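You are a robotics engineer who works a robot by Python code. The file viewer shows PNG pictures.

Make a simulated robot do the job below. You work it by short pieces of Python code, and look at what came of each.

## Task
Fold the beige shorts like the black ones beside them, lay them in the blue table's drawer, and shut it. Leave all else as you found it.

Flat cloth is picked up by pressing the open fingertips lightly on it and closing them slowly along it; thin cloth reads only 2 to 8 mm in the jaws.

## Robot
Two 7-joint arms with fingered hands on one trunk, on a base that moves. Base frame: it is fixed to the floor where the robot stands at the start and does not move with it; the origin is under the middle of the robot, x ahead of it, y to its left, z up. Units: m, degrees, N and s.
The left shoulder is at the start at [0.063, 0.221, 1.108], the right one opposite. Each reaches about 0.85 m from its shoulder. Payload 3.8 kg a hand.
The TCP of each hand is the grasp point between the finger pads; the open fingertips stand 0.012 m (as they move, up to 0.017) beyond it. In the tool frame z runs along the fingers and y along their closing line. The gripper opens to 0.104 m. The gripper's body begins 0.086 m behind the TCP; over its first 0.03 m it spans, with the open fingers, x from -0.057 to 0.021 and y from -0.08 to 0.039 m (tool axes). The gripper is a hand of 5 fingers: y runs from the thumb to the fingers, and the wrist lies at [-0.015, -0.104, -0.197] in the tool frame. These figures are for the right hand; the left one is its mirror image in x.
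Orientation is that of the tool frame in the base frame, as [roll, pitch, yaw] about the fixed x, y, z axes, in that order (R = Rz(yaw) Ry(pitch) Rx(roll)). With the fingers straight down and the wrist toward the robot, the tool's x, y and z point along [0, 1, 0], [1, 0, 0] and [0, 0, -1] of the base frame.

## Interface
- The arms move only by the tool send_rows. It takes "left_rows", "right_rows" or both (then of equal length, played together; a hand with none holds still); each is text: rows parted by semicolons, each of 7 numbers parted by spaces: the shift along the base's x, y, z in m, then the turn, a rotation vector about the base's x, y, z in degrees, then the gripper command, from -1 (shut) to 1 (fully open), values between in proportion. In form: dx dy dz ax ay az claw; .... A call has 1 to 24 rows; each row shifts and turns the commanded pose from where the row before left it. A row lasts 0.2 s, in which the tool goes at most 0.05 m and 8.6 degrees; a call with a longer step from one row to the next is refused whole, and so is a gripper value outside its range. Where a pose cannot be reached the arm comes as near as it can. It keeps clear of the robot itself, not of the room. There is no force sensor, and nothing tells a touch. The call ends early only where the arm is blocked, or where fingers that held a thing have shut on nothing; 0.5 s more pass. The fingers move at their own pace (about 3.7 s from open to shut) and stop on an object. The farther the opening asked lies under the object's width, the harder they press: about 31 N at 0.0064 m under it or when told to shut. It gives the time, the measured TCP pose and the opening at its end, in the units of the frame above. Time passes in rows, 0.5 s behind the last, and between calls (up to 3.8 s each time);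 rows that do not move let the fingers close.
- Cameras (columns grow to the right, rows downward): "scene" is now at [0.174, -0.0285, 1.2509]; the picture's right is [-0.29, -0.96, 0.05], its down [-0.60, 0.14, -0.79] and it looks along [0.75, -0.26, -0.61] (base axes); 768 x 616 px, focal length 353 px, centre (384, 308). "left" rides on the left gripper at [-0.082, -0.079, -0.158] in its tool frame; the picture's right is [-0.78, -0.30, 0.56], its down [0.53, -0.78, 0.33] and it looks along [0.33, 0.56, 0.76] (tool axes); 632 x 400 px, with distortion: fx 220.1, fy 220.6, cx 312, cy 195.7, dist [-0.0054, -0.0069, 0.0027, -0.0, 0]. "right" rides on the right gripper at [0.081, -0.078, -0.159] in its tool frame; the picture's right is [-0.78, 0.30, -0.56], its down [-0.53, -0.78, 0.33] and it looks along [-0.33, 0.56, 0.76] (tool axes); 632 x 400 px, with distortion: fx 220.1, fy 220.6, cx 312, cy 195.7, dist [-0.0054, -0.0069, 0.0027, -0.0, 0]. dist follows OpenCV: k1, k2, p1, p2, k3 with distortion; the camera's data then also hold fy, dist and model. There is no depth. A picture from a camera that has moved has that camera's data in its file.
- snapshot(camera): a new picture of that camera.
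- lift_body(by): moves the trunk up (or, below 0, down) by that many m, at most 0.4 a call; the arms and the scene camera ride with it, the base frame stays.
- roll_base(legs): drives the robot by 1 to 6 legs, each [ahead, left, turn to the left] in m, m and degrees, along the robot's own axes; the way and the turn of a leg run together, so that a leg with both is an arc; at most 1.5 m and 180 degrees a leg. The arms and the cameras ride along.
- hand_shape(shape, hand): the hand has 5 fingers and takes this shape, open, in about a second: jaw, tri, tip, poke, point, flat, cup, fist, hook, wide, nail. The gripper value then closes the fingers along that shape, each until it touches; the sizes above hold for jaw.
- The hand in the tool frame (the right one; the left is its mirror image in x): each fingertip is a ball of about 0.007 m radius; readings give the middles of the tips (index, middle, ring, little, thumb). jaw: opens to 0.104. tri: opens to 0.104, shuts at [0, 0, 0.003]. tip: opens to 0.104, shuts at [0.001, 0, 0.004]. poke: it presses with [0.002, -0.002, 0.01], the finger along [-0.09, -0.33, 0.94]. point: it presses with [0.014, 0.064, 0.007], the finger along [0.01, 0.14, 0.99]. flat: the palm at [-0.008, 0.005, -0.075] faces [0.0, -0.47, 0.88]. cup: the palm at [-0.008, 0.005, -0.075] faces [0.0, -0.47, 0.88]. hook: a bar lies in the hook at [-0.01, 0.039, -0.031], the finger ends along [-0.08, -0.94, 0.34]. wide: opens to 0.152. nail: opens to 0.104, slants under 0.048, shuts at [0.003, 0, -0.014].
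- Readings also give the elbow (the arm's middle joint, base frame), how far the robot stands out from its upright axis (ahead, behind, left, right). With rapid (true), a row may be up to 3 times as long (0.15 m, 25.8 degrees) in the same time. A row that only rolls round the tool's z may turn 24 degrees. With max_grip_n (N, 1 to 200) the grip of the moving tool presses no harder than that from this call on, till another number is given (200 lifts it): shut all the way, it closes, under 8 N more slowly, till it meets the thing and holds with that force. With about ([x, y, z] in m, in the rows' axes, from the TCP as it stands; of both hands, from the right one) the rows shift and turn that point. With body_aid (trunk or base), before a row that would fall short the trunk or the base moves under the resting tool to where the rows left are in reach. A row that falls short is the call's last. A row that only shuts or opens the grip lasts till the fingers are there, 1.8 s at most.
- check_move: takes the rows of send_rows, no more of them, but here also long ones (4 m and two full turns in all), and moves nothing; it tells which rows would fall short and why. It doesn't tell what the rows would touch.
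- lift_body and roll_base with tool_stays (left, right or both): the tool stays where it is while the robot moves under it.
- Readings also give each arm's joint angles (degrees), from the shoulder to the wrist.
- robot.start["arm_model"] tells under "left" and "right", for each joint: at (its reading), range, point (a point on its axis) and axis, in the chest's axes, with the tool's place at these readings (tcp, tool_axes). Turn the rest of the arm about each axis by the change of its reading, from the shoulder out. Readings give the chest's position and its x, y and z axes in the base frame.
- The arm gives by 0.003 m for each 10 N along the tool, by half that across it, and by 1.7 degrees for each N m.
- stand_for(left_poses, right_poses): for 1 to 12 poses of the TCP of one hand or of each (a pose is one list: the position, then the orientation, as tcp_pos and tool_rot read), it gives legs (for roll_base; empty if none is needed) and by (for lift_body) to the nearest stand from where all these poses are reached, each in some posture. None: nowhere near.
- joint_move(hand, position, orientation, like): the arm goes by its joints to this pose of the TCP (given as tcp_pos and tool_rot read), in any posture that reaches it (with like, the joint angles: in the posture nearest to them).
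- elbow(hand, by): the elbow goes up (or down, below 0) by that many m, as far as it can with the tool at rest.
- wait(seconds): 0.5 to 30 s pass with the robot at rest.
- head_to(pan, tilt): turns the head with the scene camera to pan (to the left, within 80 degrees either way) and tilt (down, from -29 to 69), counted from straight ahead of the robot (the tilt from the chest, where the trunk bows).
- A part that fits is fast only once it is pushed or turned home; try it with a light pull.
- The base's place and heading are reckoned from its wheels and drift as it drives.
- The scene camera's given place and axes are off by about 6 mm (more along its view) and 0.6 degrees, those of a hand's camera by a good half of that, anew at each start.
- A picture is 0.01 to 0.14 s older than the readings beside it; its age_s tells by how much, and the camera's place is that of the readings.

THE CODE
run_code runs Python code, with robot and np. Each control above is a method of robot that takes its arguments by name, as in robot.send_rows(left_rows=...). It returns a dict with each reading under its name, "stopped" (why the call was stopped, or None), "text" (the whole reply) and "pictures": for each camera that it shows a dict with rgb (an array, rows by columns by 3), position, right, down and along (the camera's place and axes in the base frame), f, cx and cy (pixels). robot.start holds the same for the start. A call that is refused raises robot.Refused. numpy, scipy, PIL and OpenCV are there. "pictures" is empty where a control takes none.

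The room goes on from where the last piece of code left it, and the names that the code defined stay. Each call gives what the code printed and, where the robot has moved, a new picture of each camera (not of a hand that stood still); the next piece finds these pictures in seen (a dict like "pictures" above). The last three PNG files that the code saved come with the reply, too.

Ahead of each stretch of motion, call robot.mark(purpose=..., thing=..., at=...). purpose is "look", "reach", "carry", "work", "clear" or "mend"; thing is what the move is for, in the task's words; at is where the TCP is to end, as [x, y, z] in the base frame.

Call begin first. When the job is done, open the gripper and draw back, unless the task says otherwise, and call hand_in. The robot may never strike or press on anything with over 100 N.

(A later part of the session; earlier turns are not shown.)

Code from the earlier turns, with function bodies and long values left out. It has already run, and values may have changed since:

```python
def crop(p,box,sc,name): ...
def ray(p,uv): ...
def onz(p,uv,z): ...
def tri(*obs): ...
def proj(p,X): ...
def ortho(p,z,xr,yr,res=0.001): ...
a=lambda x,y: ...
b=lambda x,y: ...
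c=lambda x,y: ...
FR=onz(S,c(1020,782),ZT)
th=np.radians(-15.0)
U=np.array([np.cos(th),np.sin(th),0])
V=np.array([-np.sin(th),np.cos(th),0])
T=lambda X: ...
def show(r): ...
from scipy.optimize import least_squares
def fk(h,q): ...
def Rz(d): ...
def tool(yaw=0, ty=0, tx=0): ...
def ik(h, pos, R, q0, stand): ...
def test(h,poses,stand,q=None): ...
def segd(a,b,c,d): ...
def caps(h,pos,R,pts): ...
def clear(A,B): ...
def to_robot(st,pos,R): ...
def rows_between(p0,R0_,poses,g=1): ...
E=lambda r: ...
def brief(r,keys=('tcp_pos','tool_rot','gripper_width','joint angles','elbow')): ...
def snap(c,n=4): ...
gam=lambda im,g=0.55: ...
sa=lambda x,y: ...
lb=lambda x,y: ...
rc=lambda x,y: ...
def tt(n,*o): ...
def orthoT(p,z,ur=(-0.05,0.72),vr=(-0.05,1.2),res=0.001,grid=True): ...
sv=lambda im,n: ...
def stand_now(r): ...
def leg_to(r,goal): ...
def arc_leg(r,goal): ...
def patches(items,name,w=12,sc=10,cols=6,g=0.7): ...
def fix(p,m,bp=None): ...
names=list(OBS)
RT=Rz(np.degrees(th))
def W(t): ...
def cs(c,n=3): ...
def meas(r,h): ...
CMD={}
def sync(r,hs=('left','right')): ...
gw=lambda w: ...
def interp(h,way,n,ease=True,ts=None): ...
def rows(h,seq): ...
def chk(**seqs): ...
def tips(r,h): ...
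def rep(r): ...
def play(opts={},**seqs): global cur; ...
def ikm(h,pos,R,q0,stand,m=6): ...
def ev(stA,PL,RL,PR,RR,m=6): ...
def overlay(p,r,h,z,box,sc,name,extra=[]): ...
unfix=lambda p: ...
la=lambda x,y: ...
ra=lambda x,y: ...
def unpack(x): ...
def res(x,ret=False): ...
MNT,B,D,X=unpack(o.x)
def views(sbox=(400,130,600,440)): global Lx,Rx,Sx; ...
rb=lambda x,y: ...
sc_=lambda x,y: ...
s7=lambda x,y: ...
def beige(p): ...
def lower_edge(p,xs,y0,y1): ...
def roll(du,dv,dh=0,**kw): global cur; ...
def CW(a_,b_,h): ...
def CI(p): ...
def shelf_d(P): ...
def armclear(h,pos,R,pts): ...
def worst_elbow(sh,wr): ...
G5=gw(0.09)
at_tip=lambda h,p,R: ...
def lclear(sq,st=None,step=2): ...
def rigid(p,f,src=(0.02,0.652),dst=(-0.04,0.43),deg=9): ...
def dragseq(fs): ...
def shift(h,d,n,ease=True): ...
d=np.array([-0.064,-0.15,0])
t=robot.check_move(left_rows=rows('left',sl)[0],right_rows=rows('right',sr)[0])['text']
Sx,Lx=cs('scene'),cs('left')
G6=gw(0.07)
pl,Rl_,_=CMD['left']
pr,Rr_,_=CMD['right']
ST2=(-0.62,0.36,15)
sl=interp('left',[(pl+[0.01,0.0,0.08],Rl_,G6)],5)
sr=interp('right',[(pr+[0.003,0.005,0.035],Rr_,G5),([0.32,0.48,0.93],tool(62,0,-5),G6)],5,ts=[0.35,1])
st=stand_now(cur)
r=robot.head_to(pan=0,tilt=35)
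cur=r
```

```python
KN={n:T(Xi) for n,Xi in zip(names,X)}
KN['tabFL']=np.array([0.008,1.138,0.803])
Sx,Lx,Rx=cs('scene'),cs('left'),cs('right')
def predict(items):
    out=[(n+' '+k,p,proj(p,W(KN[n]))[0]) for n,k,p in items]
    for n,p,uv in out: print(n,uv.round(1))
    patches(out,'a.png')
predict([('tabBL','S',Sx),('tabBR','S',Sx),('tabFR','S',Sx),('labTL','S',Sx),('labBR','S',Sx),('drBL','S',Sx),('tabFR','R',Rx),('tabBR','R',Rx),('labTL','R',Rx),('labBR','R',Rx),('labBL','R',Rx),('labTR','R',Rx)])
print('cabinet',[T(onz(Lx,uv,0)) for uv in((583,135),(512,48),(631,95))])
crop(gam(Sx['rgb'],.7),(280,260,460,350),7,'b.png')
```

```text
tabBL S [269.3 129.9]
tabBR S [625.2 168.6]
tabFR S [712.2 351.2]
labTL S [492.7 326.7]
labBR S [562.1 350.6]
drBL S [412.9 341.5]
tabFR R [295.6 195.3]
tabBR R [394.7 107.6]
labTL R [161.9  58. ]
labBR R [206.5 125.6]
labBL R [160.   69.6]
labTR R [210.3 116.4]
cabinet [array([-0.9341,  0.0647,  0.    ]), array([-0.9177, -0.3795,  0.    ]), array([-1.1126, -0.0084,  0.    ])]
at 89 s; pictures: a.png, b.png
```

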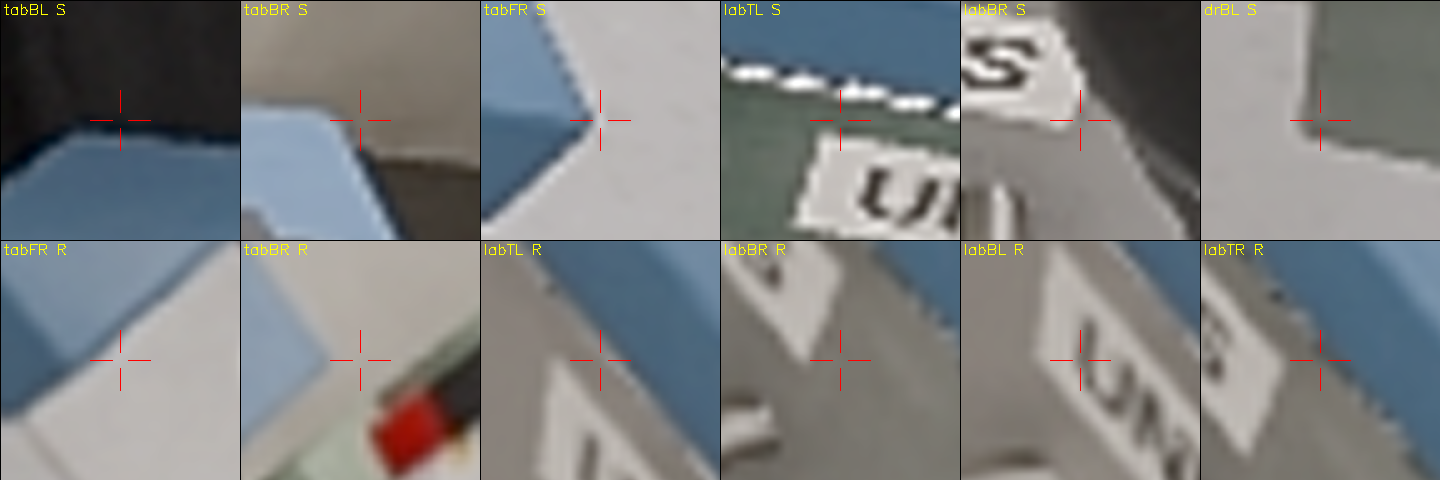

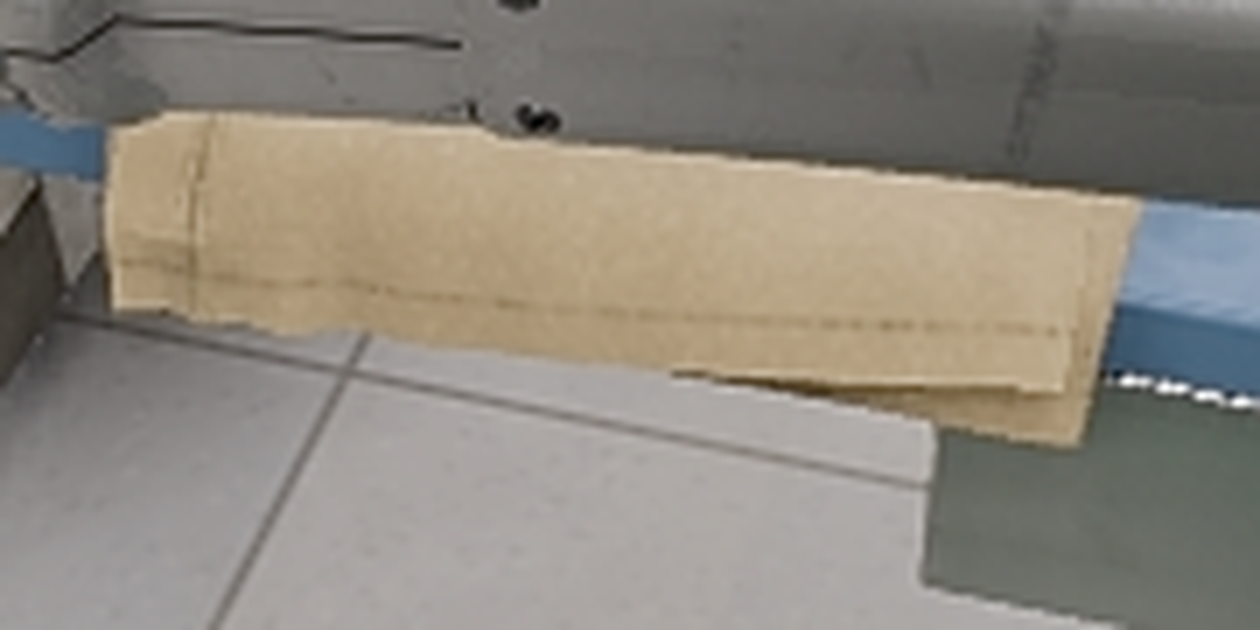

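```python
def register(obs):
    global FR,th,U,V,RT
    F0,t0=FR.copy(),th
    def f(x):
        e=[];Rm=Rz(np.degrees(t0)+x[2])
        for n,p,uv in obs:
            k=KN[n];Xw=F0+[x[0],x[1],0]+Rm@[k[0],k[1],0];Xw[2]=k[2];e+=list(proj(p,Xw)[0]-uv)
        return np.array(e)
    o=least_squares(f,np.zeros(3),loss='soft_l1');print(o.x,o.fun.round(1))
    Wc={h:(W(CMD[h][0]),RT@CMD[h][1],CMD[h][2]) for h in CMD}
    FR=F0+[o.x[0],o.x[1],0];th=t0+np.radians(o.x[2]);U=np.array([np.cos(th),np.sin(th),0]);V=np.array([-np.sin(th),np.cos(th),0]);RT=Rz(np.degrees(th))
    for h in CMD: CMD[h]=(T(Wc[h][0]),RT.T@Wc[h][1],Wc[h][2])
register([('tabBL',Sx,(265.1,131)),('tabBR',Sx,(622.6,167.7)),('tabFR',Sx,(711.4,351.3)),('labTL',Sx,(490.8,328.2)),('labBR',Sx,(560.8,351.2)),('tabFR',Rx,(290,195.8)),('tabBR',Rx,(391.5,107.8)),('labTL',Rx,(157.4,57.8)),('labBR',Rx,(203,125.9)),('labBL',Rx,(155.4,69.6)),('labTR',Rx,(206.7,116.5))])
sync(cur);CMD['left']=(CMD['left'][0]+[0,0,0.0015],CMD['left'][1],G6);CMD['right']=(*CMD['right'][:2],G6)
print(stand_now(cur))
def onu(p,uv,u):
    o,d=ray(p,uv);ot=T(o);dt=RT.T@d;return ot+dt*(u-ot[0])/dt[0]
sb=lambda x,y:(280+x/7-.5,260+y/7-.5)
for q in((1078,445),(1063,390),(930,424),(675,375),(400,338),(270,332),(113,310)): print(q,onu(Sx,sb(*q),-0.01),onu(Sx,sb(*q),-0.03))
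RL6=tool(-18,0,-75);RR6=tool(18,0,-75)
sl=interp('left',[([-0.20,0.50,0.87],tool(-38,0,-35),G6),([-0.085,0.69,0.775],RL6,G6)],18)
sr=interp('right',[([-0.17,0.20,0.87],tool(20,0,-38),G6),([-0.085,0.47,0.775],RR6,G6)],18)
chk(left=sl,right=sr);lclear(sl,step=3)
```

```text
[-0.003   0.0032  0.4723] [ 0.3 -0.  -0.2  1.1 -0.1  1.4  0.4  0.7  0.1  1.4  3.5 -0.5  1.7 -1.6 -0.1 -0.6  0.2 -0.5  0.3 -0.6  0.2 -0.4]
[-0.6156  0.3633 14.8277]
(1078, 445) [-0.01    0.4285  0.7669] [-0.03    0.4277  0.7884]
(1063, 390) [-0.01    0.4344  0.7862] [-0.03    0.4333  0.8068]
(930, 424) [-0.01    0.4678  0.7642] [-0.03    0.4652  0.7858]
(675, 375) [-0.01    0.538   0.7644] [-0.03    0.5322  0.786 ]
(400, 338) [-0.01    0.6172  0.7583] [-0.03    0.6078  0.7802]
(270, 332) [-0.01    0.6568  0.7506] [-0.03    0.6456  0.7728]
(113, 310) [-0.01    0.7054  0.7471] [-0.03    0.6921  0.7695]
left 18 max step 0.035 7.5
right 18 max step 0.038 5.1
right hand would fall short: row 6, 7, 8, 9, 10, 11, 12, 13 (row 6: joint 4 at its end (1 is at the shoulder); short by 0.034 m and 5.0 degrees; another posture of the arm reaches the last pose; with body_aid the robot looks for a place from which the rows are in reach)
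left fingertips at the last pose, as now bent (base frame): [[0.697, 0.154, 0.813], [0.706, 0.168, 0.813], [0.712, 0.184, 0.814], [0.709, 0.203, 0.819], [0.681, 0.171, 0.732]]
right fingertips at the last pose, as now bent (base frame): [[0.647, -0.04, 0.814], [0.648, -0.057, 0.814], [0.647, -0.074, 0.816], [0.634, -0.089, 0.821], [0.625, -0.047, 0.732]]
[-0.267  0.306  0.905] 0.000 [-0.35  0.73  1.09] [-0.3  0.4  1.1] clear 0.204 worst [-0.34  0.73  1.11]
[-0.247  0.377  0.896] 0.000 [-0.42  0.81  1.05] [-0.32  0.5   1.07] clear 0.117 worst [-0.42  0.82  1.08]
[-0.214  0.467  0.878] 0.000 [-0.54  0.87  1.02] [-0.34  0.6   1.  ] clear 0.068 worst [-0.52  0.88  1.07]
[-0.171  0.558  0.85 ] 0.000 [-0.63  0.84  0.95] [-0.35  0.68  0.91] clear 0.122 worst [-0.56  0.89  1.07]
[-0.125  0.633  0.81 ] 0.000 [-0.63  0.8   0.9 ] [-0.32  0.74  0.81] clear 0.183 worst [-0.54  0.87  1.03]
[-0.085  0.69   0.775] 0.000 [-0.58  0.76  0.87] [-0.29  0.77  0.73] clear 0.231 worst [-0.5   0.84  0.98]
at 89 s; pictures: scene
```

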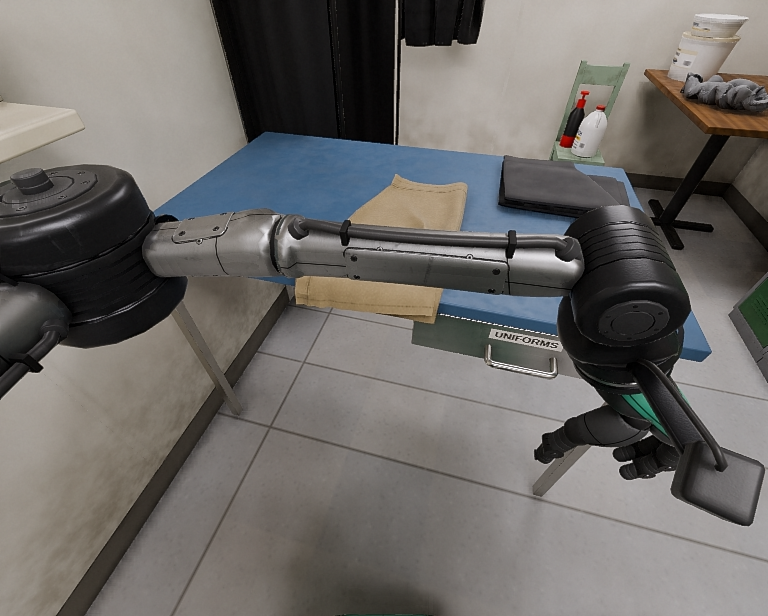

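```python
for way in ([([-0.04,0.10,0.90],tool(20,0,-40),G6),([-0.07,0.33,0.85],tool(18,0,-62),G6),([-0.085,0.47,0.775],RR6,G6)],
            [([-0.07,0.05,0.87],tool(20,0,-45),G6),([-0.10,0.30,0.82],tool(18,0,-68),G6),([-0.085,0.47,0.775],RR6,G6)]):
    sr=interp('right',way,18);chk(left=sl,right=sr)
    st=tuple(stand_now(cur));q=np.array(cur['right_joint angles'])
    for p,R,g in sr[1::2]:
        q,e,ea,pts=ik('right',p,R,q,st);print(p.round(3),'%.3f'%e,q.round(0),pts[3].round(2),pts[5].round(2))
```

```text
left 18 max step 0.035 7.5
right 18 max step 0.046 6.3
every row is in reach
left fingertips at the last pose, as now bent (base frame): [[0.697, 0.154, 0.813], [0.706, 0.168, 0.813], [0.712, 0.184, 0.814], [0.709, 0.203, 0.819], [0.681, 0.171, 0.732]]
right fingertips at the last pose, as now bent (base frame): [[0.647, -0.04, 0.814], [0.648, -0.057, 0.814], [0.647, -0.074, 0.816], [0.634, -0.089, 0.82], [0.625, -0.047, 0.732]]
[-0.092 -0.007  0.924] 0.000 [ 52. 126. -64. 120. 136. -16. -35.] [-0.52 -0.1   1.23] [-0.22 -0.07  1.09]
[-0.063  0.029  0.916] 0.000 [ 55. 121. -68. 122. 134.  -3. -36.] [-0.51 -0.11  1.21] [-0.22 -0.05  1.06]
[-0.042  0.078  0.905] 0.000 [ 59. 113. -77. 125. 127.  15. -35.] [-0.48 -0.12  1.17] [-0.22 -0.    1.01]
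[-0.043  0.146  0.891] 0.000 [ 56. 103. -81. 130. 127.  35. -43.] [-0.45 -0.12  1.14] [-0.24  0.06  0.96]
[-0.055  0.232  0.874] 0.000 [ 53.  86. -83. 131. 126.  54. -55.] [-0.39 -0.11  1.08] [-0.26  0.15  0.91]
[-0.068  0.315  0.855] 0.000 [ 50.  67. -85. 125. 119.  68. -63.] [-0.34 -0.06  1.  ] [-0.28  0.23  0.86]
[-0.076  0.379  0.83 ] 0.000 [ 48.  51. -87. 114. 111.  75. -65.] [-0.32 -0.    0.94] [-0.28  0.3   0.81]
[-0.081  0.429  0.802] 0.000 [ 46.  38. -89. 101. 105.  79. -63.] [-0.32  0.05  0.91] [-0.29  0.35  0.77]
[-0.085  0.47   0.775] 0.000 [ 46.  27. -91.  87. 100.  82. -59.] [-0.32  0.1   0.88] [-0.29  0.39  0.73]
left 18 max step 0.035 7.5
right 18 max step 0.053 7.1
right hand would fall short: row 9, 10, 11, 12, 13, 14, 15, 16, 17, 18 (row 9: joint 2, 3 at its end (1 is at the shoulder); short by 0.044 m and 4.0 degrees; another posture of the arm reaches the last pose; with body_aid the robot looks for a place from which the rows are in reach)
left fingertips at the last pose, as now bent (base frame): [[0.697, 0.154, 0.813], [0.706, 0.168, 0.813], [0.712, 0.184, 0.814], [0.709, 0.203, 0.819], [0.681, 0.171, 0.732]]
right fingertips at the last pose, as now bent (base frame): [[0.647, -0.04, 0.814], [0.648, -0.057, 0.814], [0.647, -0.074, 0.816], [0.634, -0.089, 0.821], [0.625, -0.047, 0.732]]
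[-0.102 -0.025  0.915] 0.000 [ 60. 126. -72. 119. 138. -18. -41.] [-0.54 -0.11  1.21] [-0.24 -0.09  1.08]
[-0.084 -0.005  0.898] 0.000 [ 79. 122. -91. 120. 139.  -9. -52.] [-0.55 -0.12  1.16] [-0.25 -0.08  1.03]
[-0.072  0.03   0.879] 0.000 [ 69. 117. -94. 122.  87.  21.  -2.] [-0.52 -0.12  1.16] [-0.26 -0.05  0.97]
[-0.073  0.086  0.859] 0.000 [  68.  107. -104.  124.   98.   42.  -21.] [-0.48 -0.13  1.13] [-0.27 -0.    0.91]
[-0.088  0.182  0.841] 0.000 [  64.   90. -108.  127.  106.   64.  -39.] [-0.41 -0.11  1.08] [-0.29  0.1   0.86]
[-0.1    0.282  0.824] 0.000 [  58.   67. -106.  121.  107.   81.  -52.] [-0.34 -0.06  1.01] [-0.31  0.2   0.81]
[-0.098  0.358  0.806] 0.000 [  56.   51. -104.  111.  107.   86.  -57.] [-0.31  0.    0.96] [-0.3   0.28  0.77]
[-0.093  0.419  0.79 ] 0.000 [  54.   38. -102.   99.  107.   88.  -59.] [-0.3   0.06  0.92] [-0.3   0.34  0.75]
[-0.085  0.47   0.775] 0.000 [  54.   26. -101.   87.  107.   88.  -57.] [-0.29  0.11  0.9 ] [-0.29  0.39  0.73]
at 89 s; pictures: scene
```

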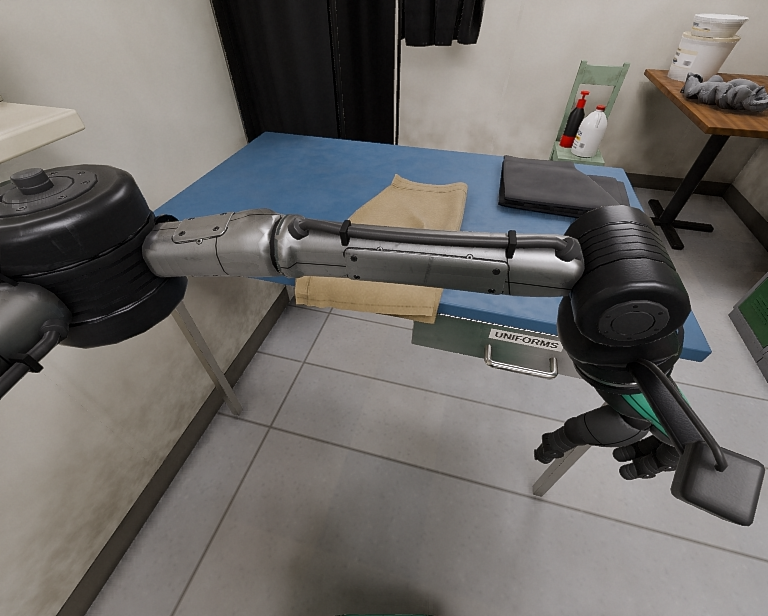

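```python
sr=interp('right',[([-0.04,0.10,0.90],tool(20,0,-40),G6),([-0.07,0.33,0.85],tool(18,0,-62),G6),([-0.085,0.47,0.775],RR6,G6)],18)
robot.mark(purpose="reach",thing="beige shorts",at=W([-0.0,0.665,0.79]).round(3).tolist())
r=play(left=sl,right=sr)
for h in('left','right'): print(tips(r,h))
Sx,Lx,Rx=cs('scene'),cs('left'),cs('right')
crop(gam(Lx['rgb'],.6),(150,0,550,300),3.3,'a.png');crop(gam(Rx['rgb'],.6),(80,0,480,300),3.3,'b.png');crop(gam(Sx['rgb'],.7),(240,150,520,380),4.5,'c.png')
```

```text
t 93.1 stopped None stand [-0.616  0.363 14.828] chest z 1.116
left [-0.0843  0.6904  0.7736] err mm [ 0.7  0.4 -1.4] rot [-0.1 -0.3 -0.2] w 0.0715 elbow [-0.587  0.699  0.835] [14.6, 19.6, -9.4, 73.2, -18.2, 47.5, 40.9]
right [-0.0845  0.4703  0.7745] err mm [ 0.5  0.3 -0.5] rot [-0.3 -0.1 -0.2] w 0.0714 elbow [-0.302  0.108  0.897] [50.6, 27.3, -97.7, 87.4, 104.3, 86.2, -58.3]
[[-0.0718  0.68    0.8141]
 [-0.0677  0.6962  0.8131]
 [-0.0652  0.714   0.8138]
 [-0.073   0.7307  0.8185]
 [-0.0921  0.6935  0.7308]]
[[-0.0731  0.4804  0.8143]
 [-0.0668  0.4642  0.8135]
 [-0.0647  0.4474  0.8153]
 [-0.0726  0.4296  0.8204]
 [-0.0918  0.4666  0.7326]]
at 93 s; pictures: scene, right, left, a.png, b.png, c.png
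```

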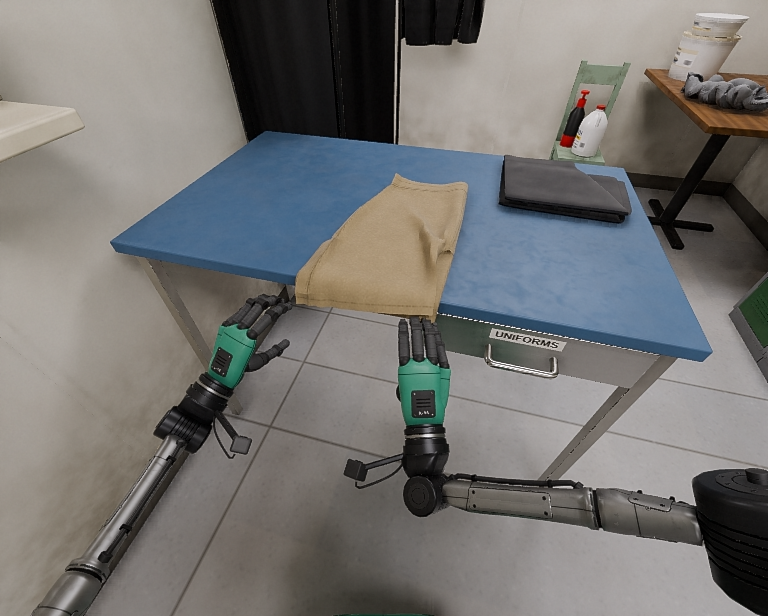

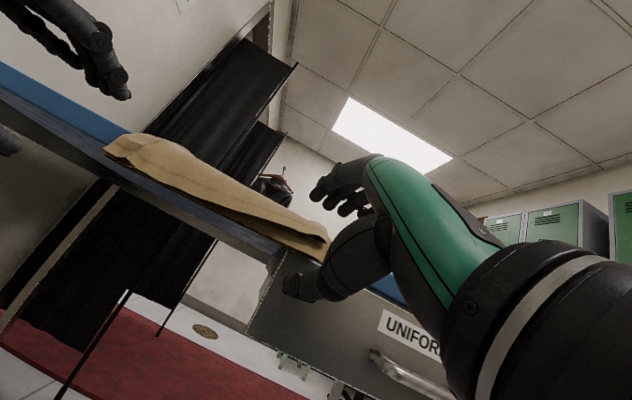

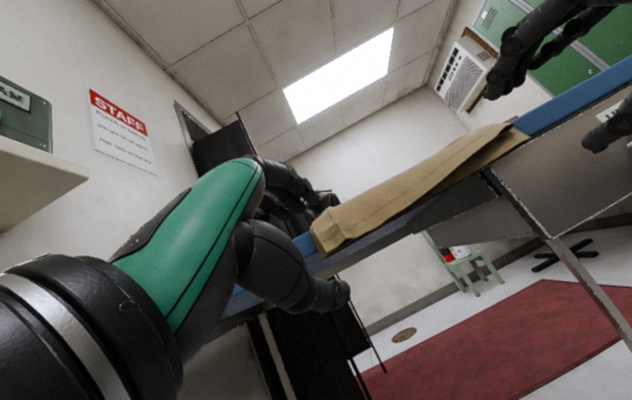

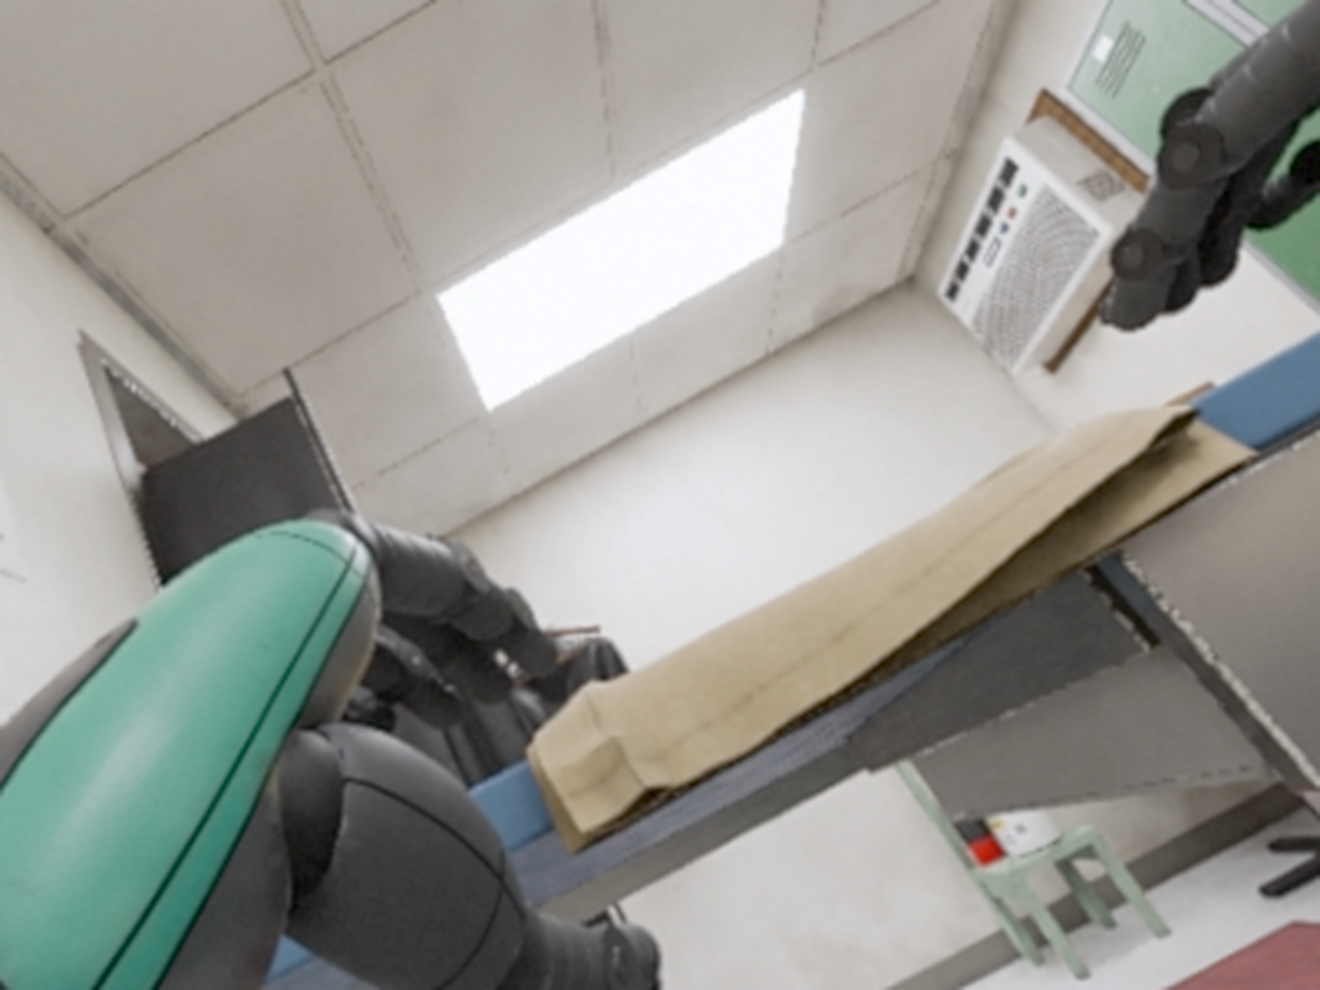

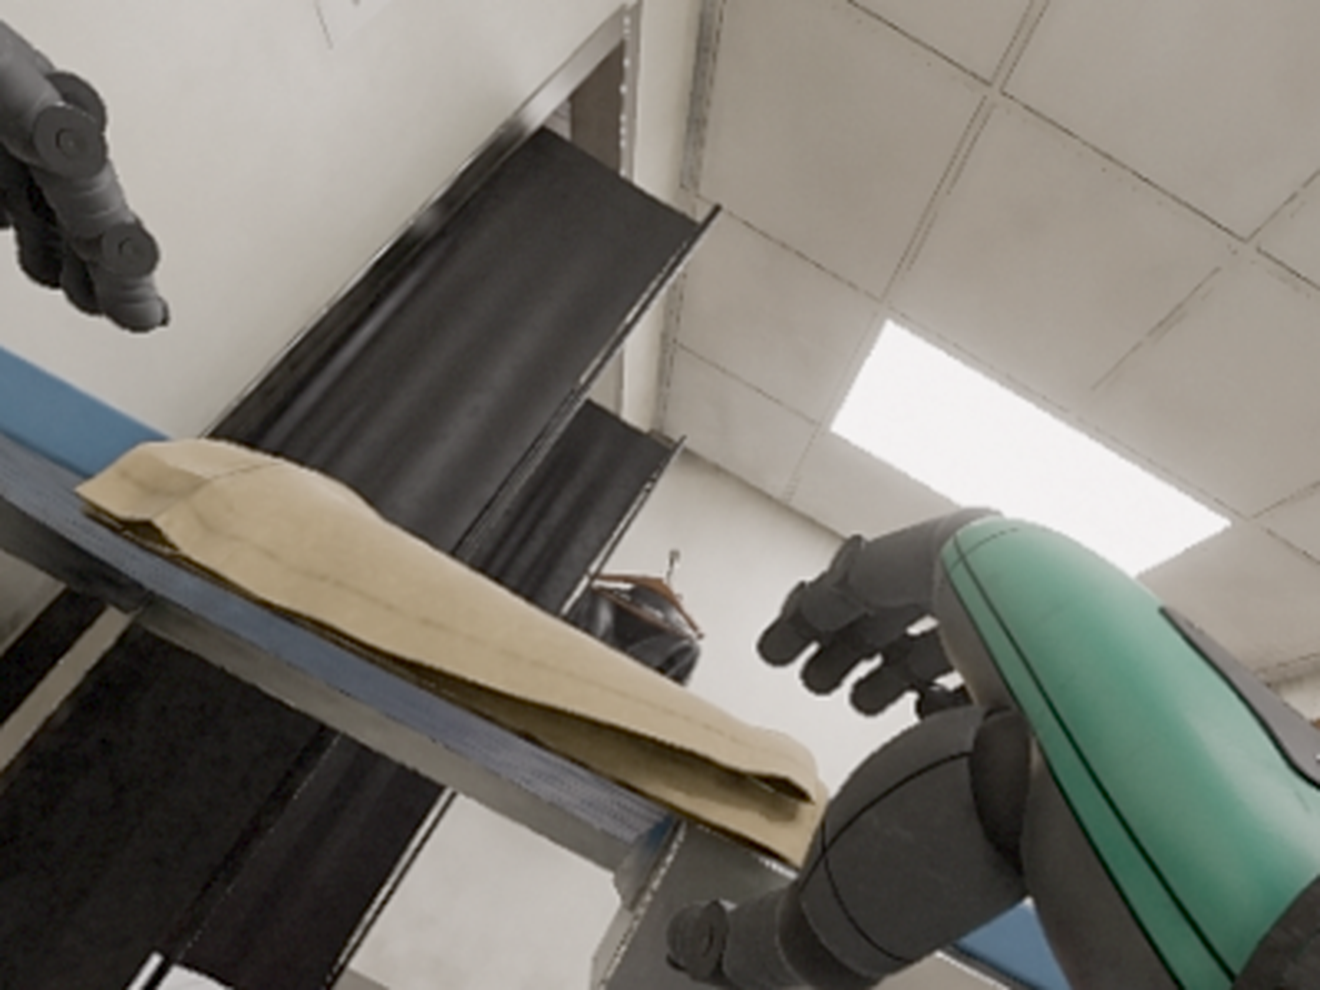

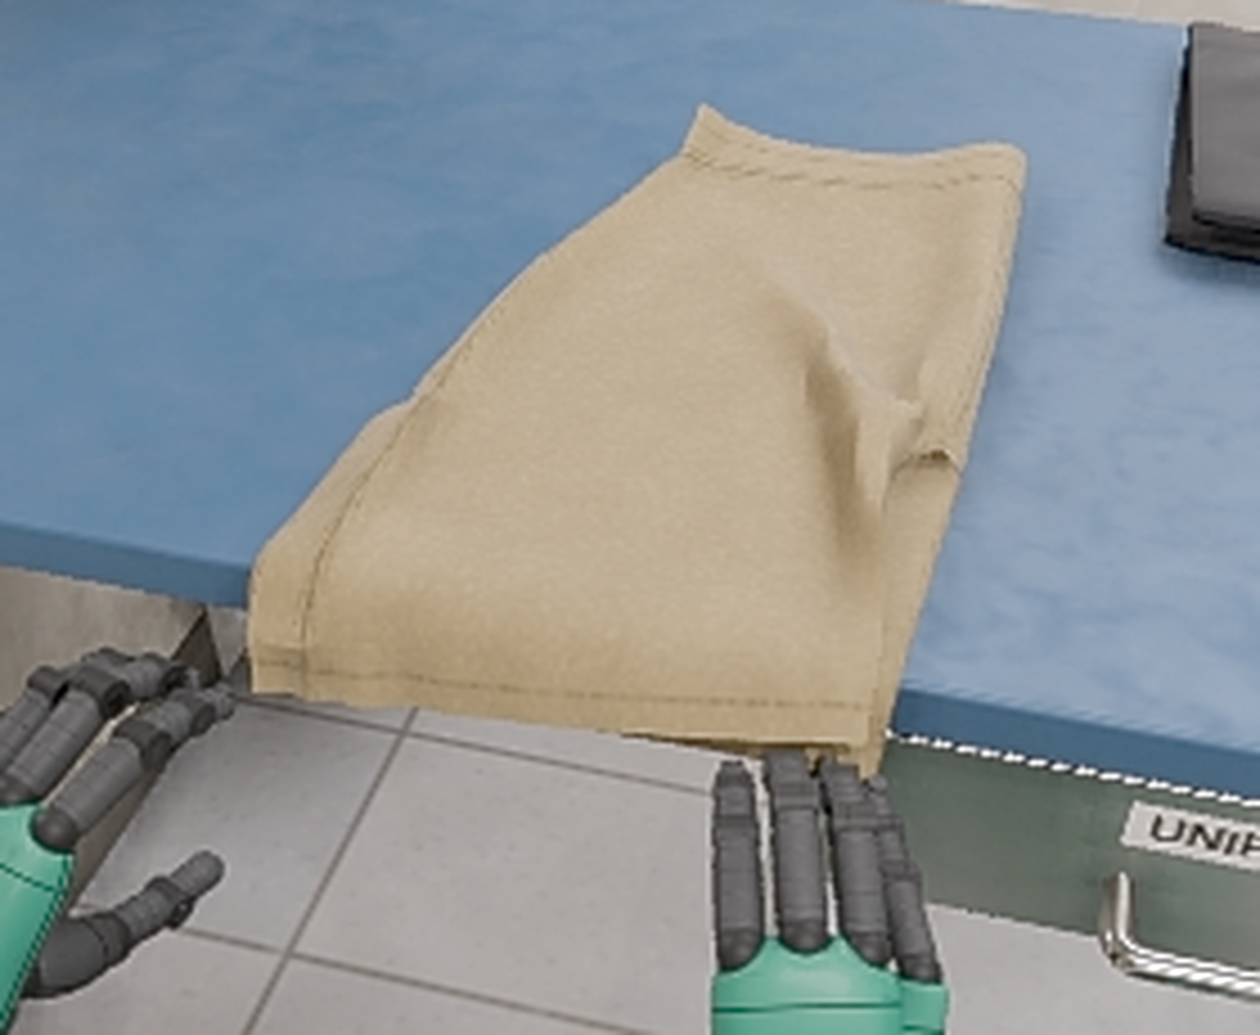

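```python
lq=lambda x,y:(150+x/3.3-.5,y/3.3-.5);rq=lambda x,y:(80+x/3.3-.5,y/3.3-.5)
tt('low inner',(Lx,lq(1255,455)),(Rx,rq(800,866)),(Sx,sb(1078,445)))
tt('up inner',(Lx,lq(1195,410)),(Rx,rq(812,803)),(Sx,sb(1063,390)))
tt('low outer',(Lx,lq(572,853)),(Rx,rq(88,512)))
tt('up outer',(Lx,lq(590,835)),(Rx,rq(76,490)),(Sx,sb(113,310)))
tt('drawer top L',(Lx,lq(1122,552)),(Rx,rq(684,822)))
for p,q,nm in((Lx,lq(500,855),'Lbot'),(Lx,lq(470,790),'Ltop'),(Lx,lq(1290,436),'Lbot2'),(Lx,lq(1290,352),'Ltop2'),(Rx,rq(40,455),'Rbot'),(Rx,rq(40,372),'Rtop')): print(nm,onu(p,q,0.006))
for q in((700,792),(850,695),(1000,607),(1130,535)): print('L low edge',onu(Lx,lq(*q),-0.015))
for q in((200,572),(350,650),(500,722),(650,797)): print('R low edge',onu(Rx,rq(*q),-0.015))
sv(orthoT(Sx,0.81,(-0.1,0.62),(0.25,0.95),0.0006),'b.png')
```

```text
low inner [-0.0106  0.4312  0.7695] [0.0051, 0.0037, 0.0031]
up inner [-0.0134  0.4373  0.7918] [0.0057, 0.004, 0.0035]
low outer [-0.02    0.7029  0.7612] [0.0016, 0.0016]
up outer [-0.0305  0.6958  0.7642] [0.002, 0.0052, 0.0038]
drawer top L [0.011  0.476  0.7656] [0.003, 0.003]
Lbot [0.006  0.7312 0.7765]
Ltop [0.006  0.7315 0.8038]
Lbot2 [0.006  0.4036 0.7763]
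Ltop2 [0.006  0.3793 0.8036]
Rbot [0.006  0.7518 0.772 ]
Rtop [0.006  0.7752 0.7995]
L low edge [-0.015   0.6554  0.7614]
L low edge [-0.015   0.5954  0.7665]
L low edge [-0.015   0.5373  0.769 ]
L low edge [-0.015   0.488   0.7699]
R low edge [-0.015   0.6643  0.7597]
R low edge [-0.015   0.6076  0.7598]
R low edge [-0.015   0.5511  0.7616]
R low edge [-0.015   0.4926  0.7626]
at 93 s; pictures: b.png
```

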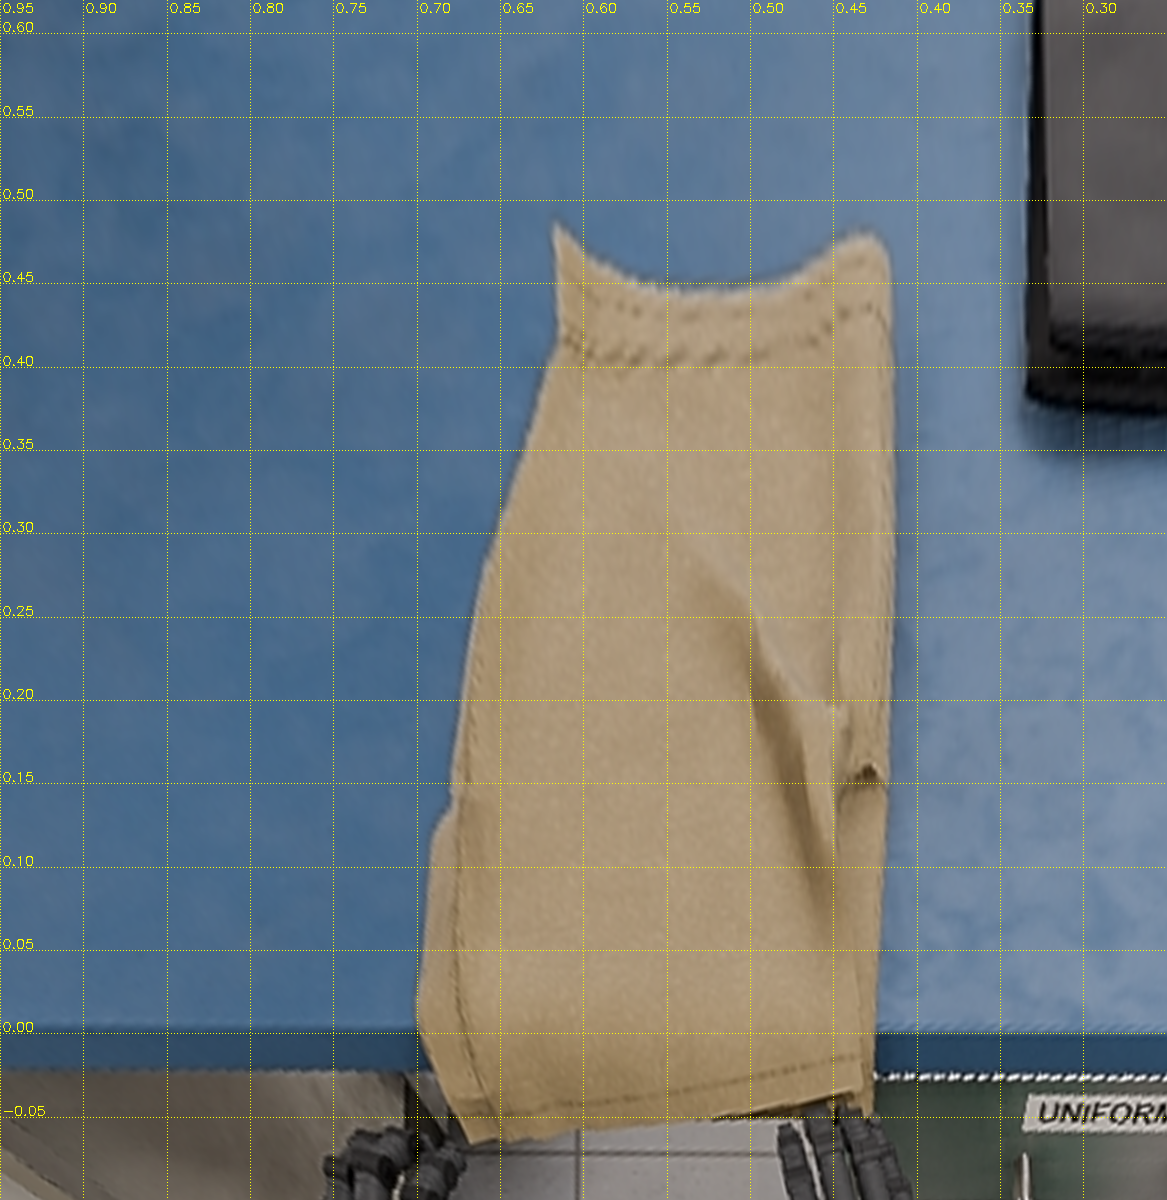

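```python
def at_thumb(p,R,w): return np.array(p)-R@np.array([0,-(w/2+0.0085),0.003])
def scoop(v,dz,R,du=0):
    st_=[(-0.035,0.746,0.07),(0.002,0.749,0.07),(-0.002,0.763,0.058),(-0.011,0.780,0.043),(-0.014,0.797,0.024),(-0.014,0.806,0.0)]
    return [(at_thumb([u+du,v,z+dz],R,max(w,0.006)),R,gw(w)) for u,z,w in st_]
wl,wr=scoop(0.665,0.0,RL6,-0.002),scoop(0.503,-0.002,RR6)
sl=interp('left',wl[:4],12,ease=False,ts=[3/12,6/12,9/12,1]);sr=interp('right',wr[:4],12,ease=False,ts=[3/12,6/12,9/12,1])
chk(left=sl,right=sr)
r=play(opts=dict(max_grip_n=15),left=sl,right=sr)
for h in('left','right'): print(tips(r,h)[[0,4]])
def hv():
    global Sx,Lx,Rx
    Sx,Lx,Rx=cs('scene'),cs('left'),cs('right')
    crop(gam(Lx['rgb'],.55),(230,110,500,350),4,'a.png');crop(gam(Rx['rgb'],.55),(130,110,400,350),4,'b.png')
hv()
```

```text
left 12 max step 0.025 0.0
right 12 max step 0.028 0.0
every row is in reach
left fingertips at the last pose, as now bent (base frame): [[0.765, 0.109, 0.848], [0.774, 0.123, 0.848], [0.78, 0.139, 0.849], [0.777, 0.158, 0.854], [0.748, 0.126, 0.766]]
right fingertips at the last pose, as now bent (base frame): [[0.732, -0.026, 0.847], [0.733, -0.043, 0.847], [0.731, -0.06, 0.849], [0.719, -0.075, 0.853], [0.709, -0.034, 0.765]]
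t 96.6 stopped None stand [-0.616  0.363 14.828] chest z 1.116
left [-0.0078  0.6639  0.8086] err mm [ 0.6  0.4 -1.2] rot [-0.  -0.1 -0.2] w 0.0429 elbow [-0.523  0.69   0.845] [27.2, 15.1, -14.2, 66.1, -20.1, 41.5, 41.5]
right [-0.0061  0.5042  0.8076] err mm [ 0.3 -0.3 -0.2] rot [ 0.1  0.1 -0.1] w 0.0422 elbow [-0.281  0.141  0.912] [56.7, 22.0, -92.4, 77.9, 109.1, 76.6, -55.8]
[[ 0.001   0.6552  0.8356]
 [-0.0123  0.6658  0.7795]]
[[ 0.0023  0.5138  0.8331]
 [-0.0106  0.5022  0.7784]]
at 97 s; pictures: scene, right, left, a.png, b.png
```

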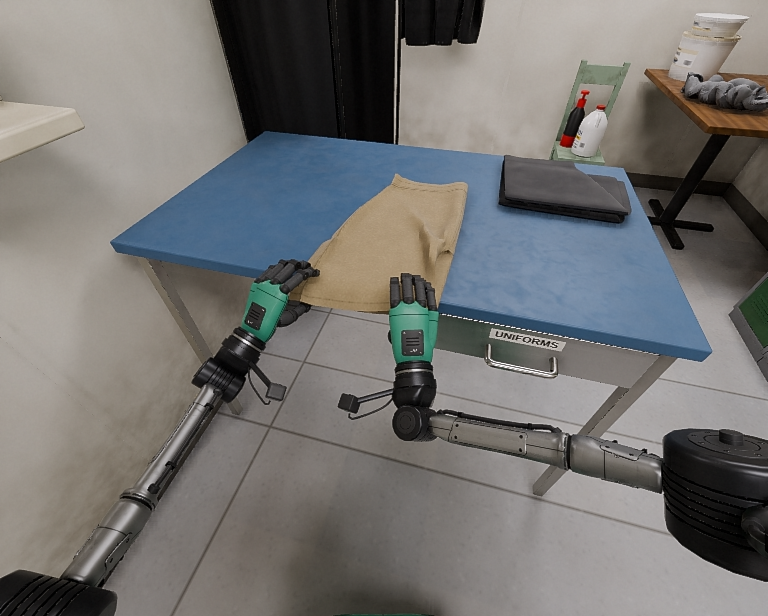

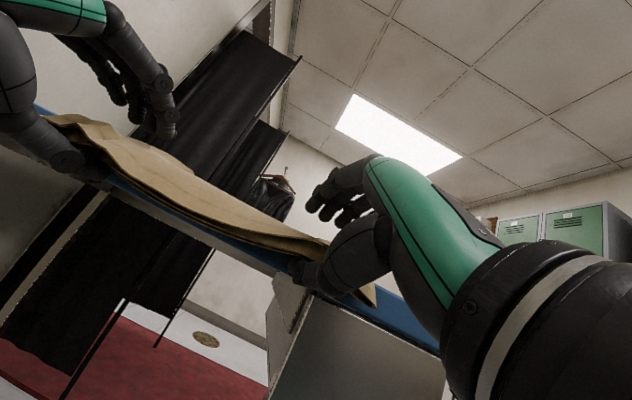

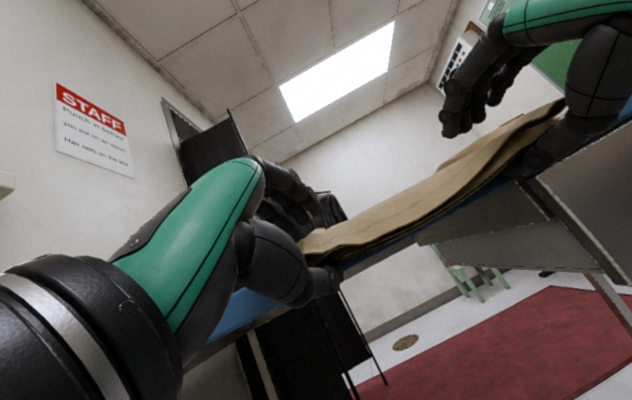

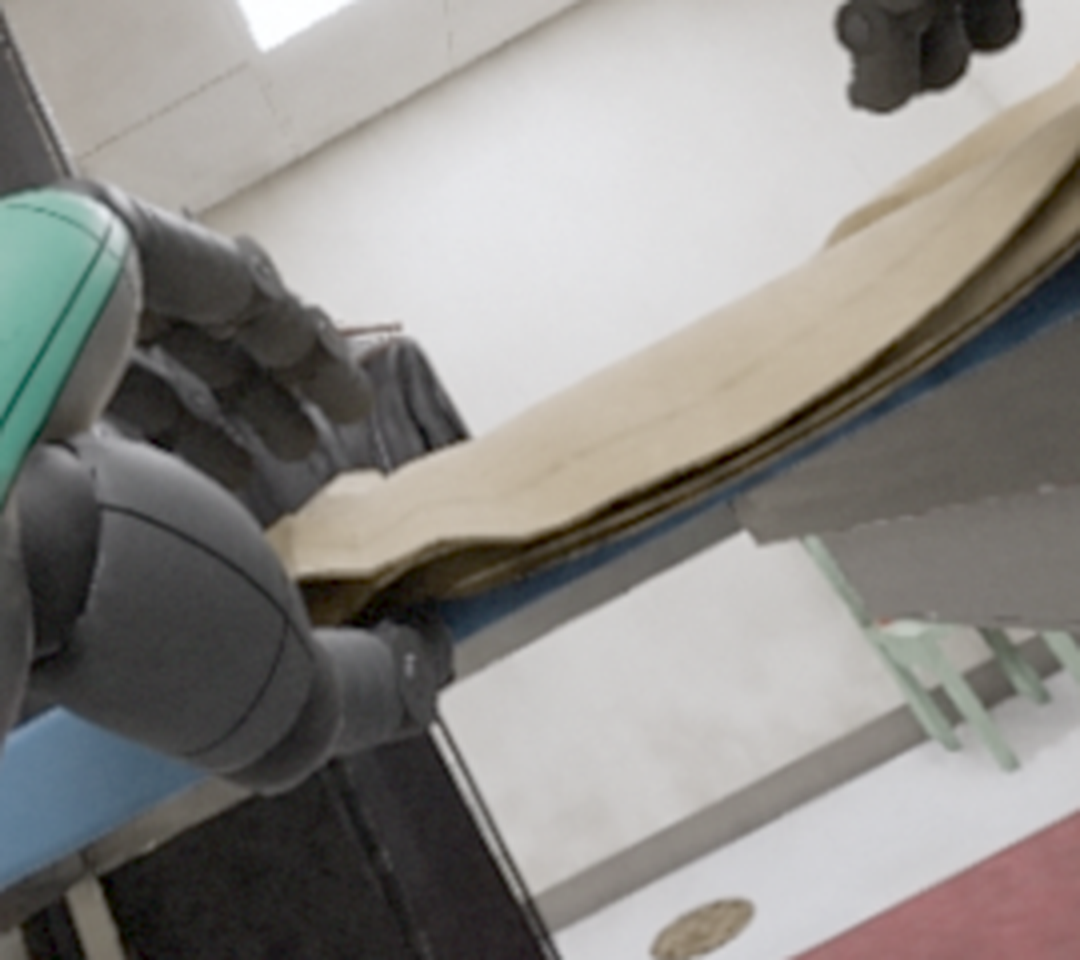

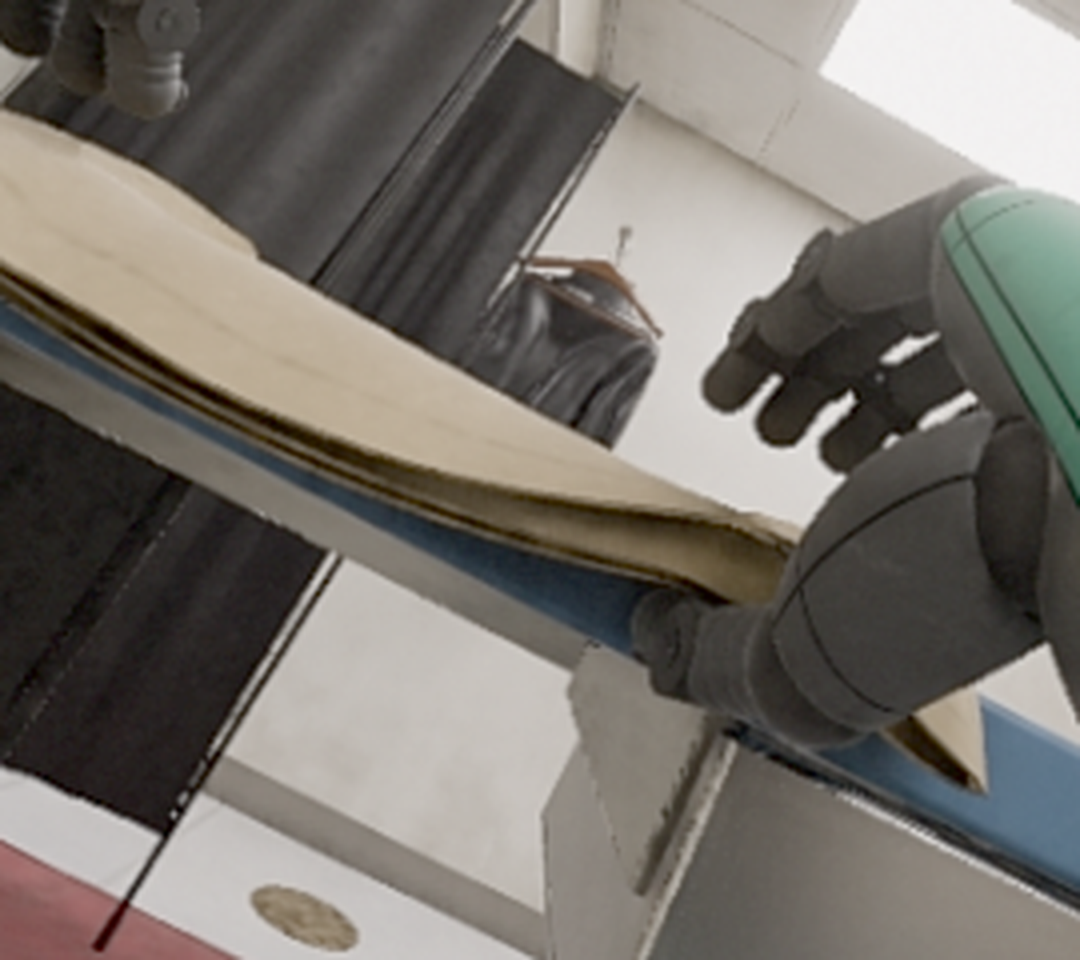

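```python
def fin(v,dz,R,du=0):
    return [(at_thumb([u+du,v,z+dz],R,max(w,0.008)),R,gw(w)) for u,z,w in [(-0.011,0.797,0.026),(-0.006,0.814,0.008),(-0.006,0.816,0.0)]]
sl=interp('left',fin(0.665,0,RL6,-0.002),10,ease=False,ts=[.4,.8,1]);sr=interp('right',fin(0.503,-0.002,RR6),10,ease=False,ts=[.4,.8,1])
sl+=sl[-1:];sr+=sr[-1:]
r=play(opts=dict(max_grip_n=15),left=sl,right=sr)
for h in('left','right'): print(r[h+'_fingertips'])
hv();crop(gam(Sx['rgb'],.7),(240,150,520,380),4.5,'c.png')
```

```text
t 99.6 stopped None stand [-0.616  0.363 14.828] chest z 1.116
left [-0.0064  0.6653  0.8277] err mm [ 1.3  0.4 -1.2] rot [-0.  -0.1 -0.2] w 0.003 elbow [-0.527  0.697  0.846] [26.8, 16.6, -14.7, 70.3, -20.1, 38.3, 43.4]
right [-0.0059  0.5034  0.8266] err mm [-0.2  0.3 -0.3] rot [ 0.1  0.1 -0.1] w 0.0069 elbow [-0.274  0.133  0.92 ] [58.4, 23.9, -92.4, 82.0, 111.0, 76.5, -58.2]
[[-0.0057, 0.0081, 0.0042], [0.0107, 0.0067, 0.0033], [0.0279, 0.0017, 0.0013], [0.0429, 0.0041, -0.0118], [-0.0013, -0.0086, 0.0023]]
[[0.0052, 0.01, 0.0029], [-0.0111, 0.0104, 0.0034], [-0.028, 0.0059, 0.0], [-0.042, 0.0068, -0.0123], [0.0006, -0.0068, 0.0011]]
at 100 s; pictures: scene, right, left, a.png, b.png, c.png
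```

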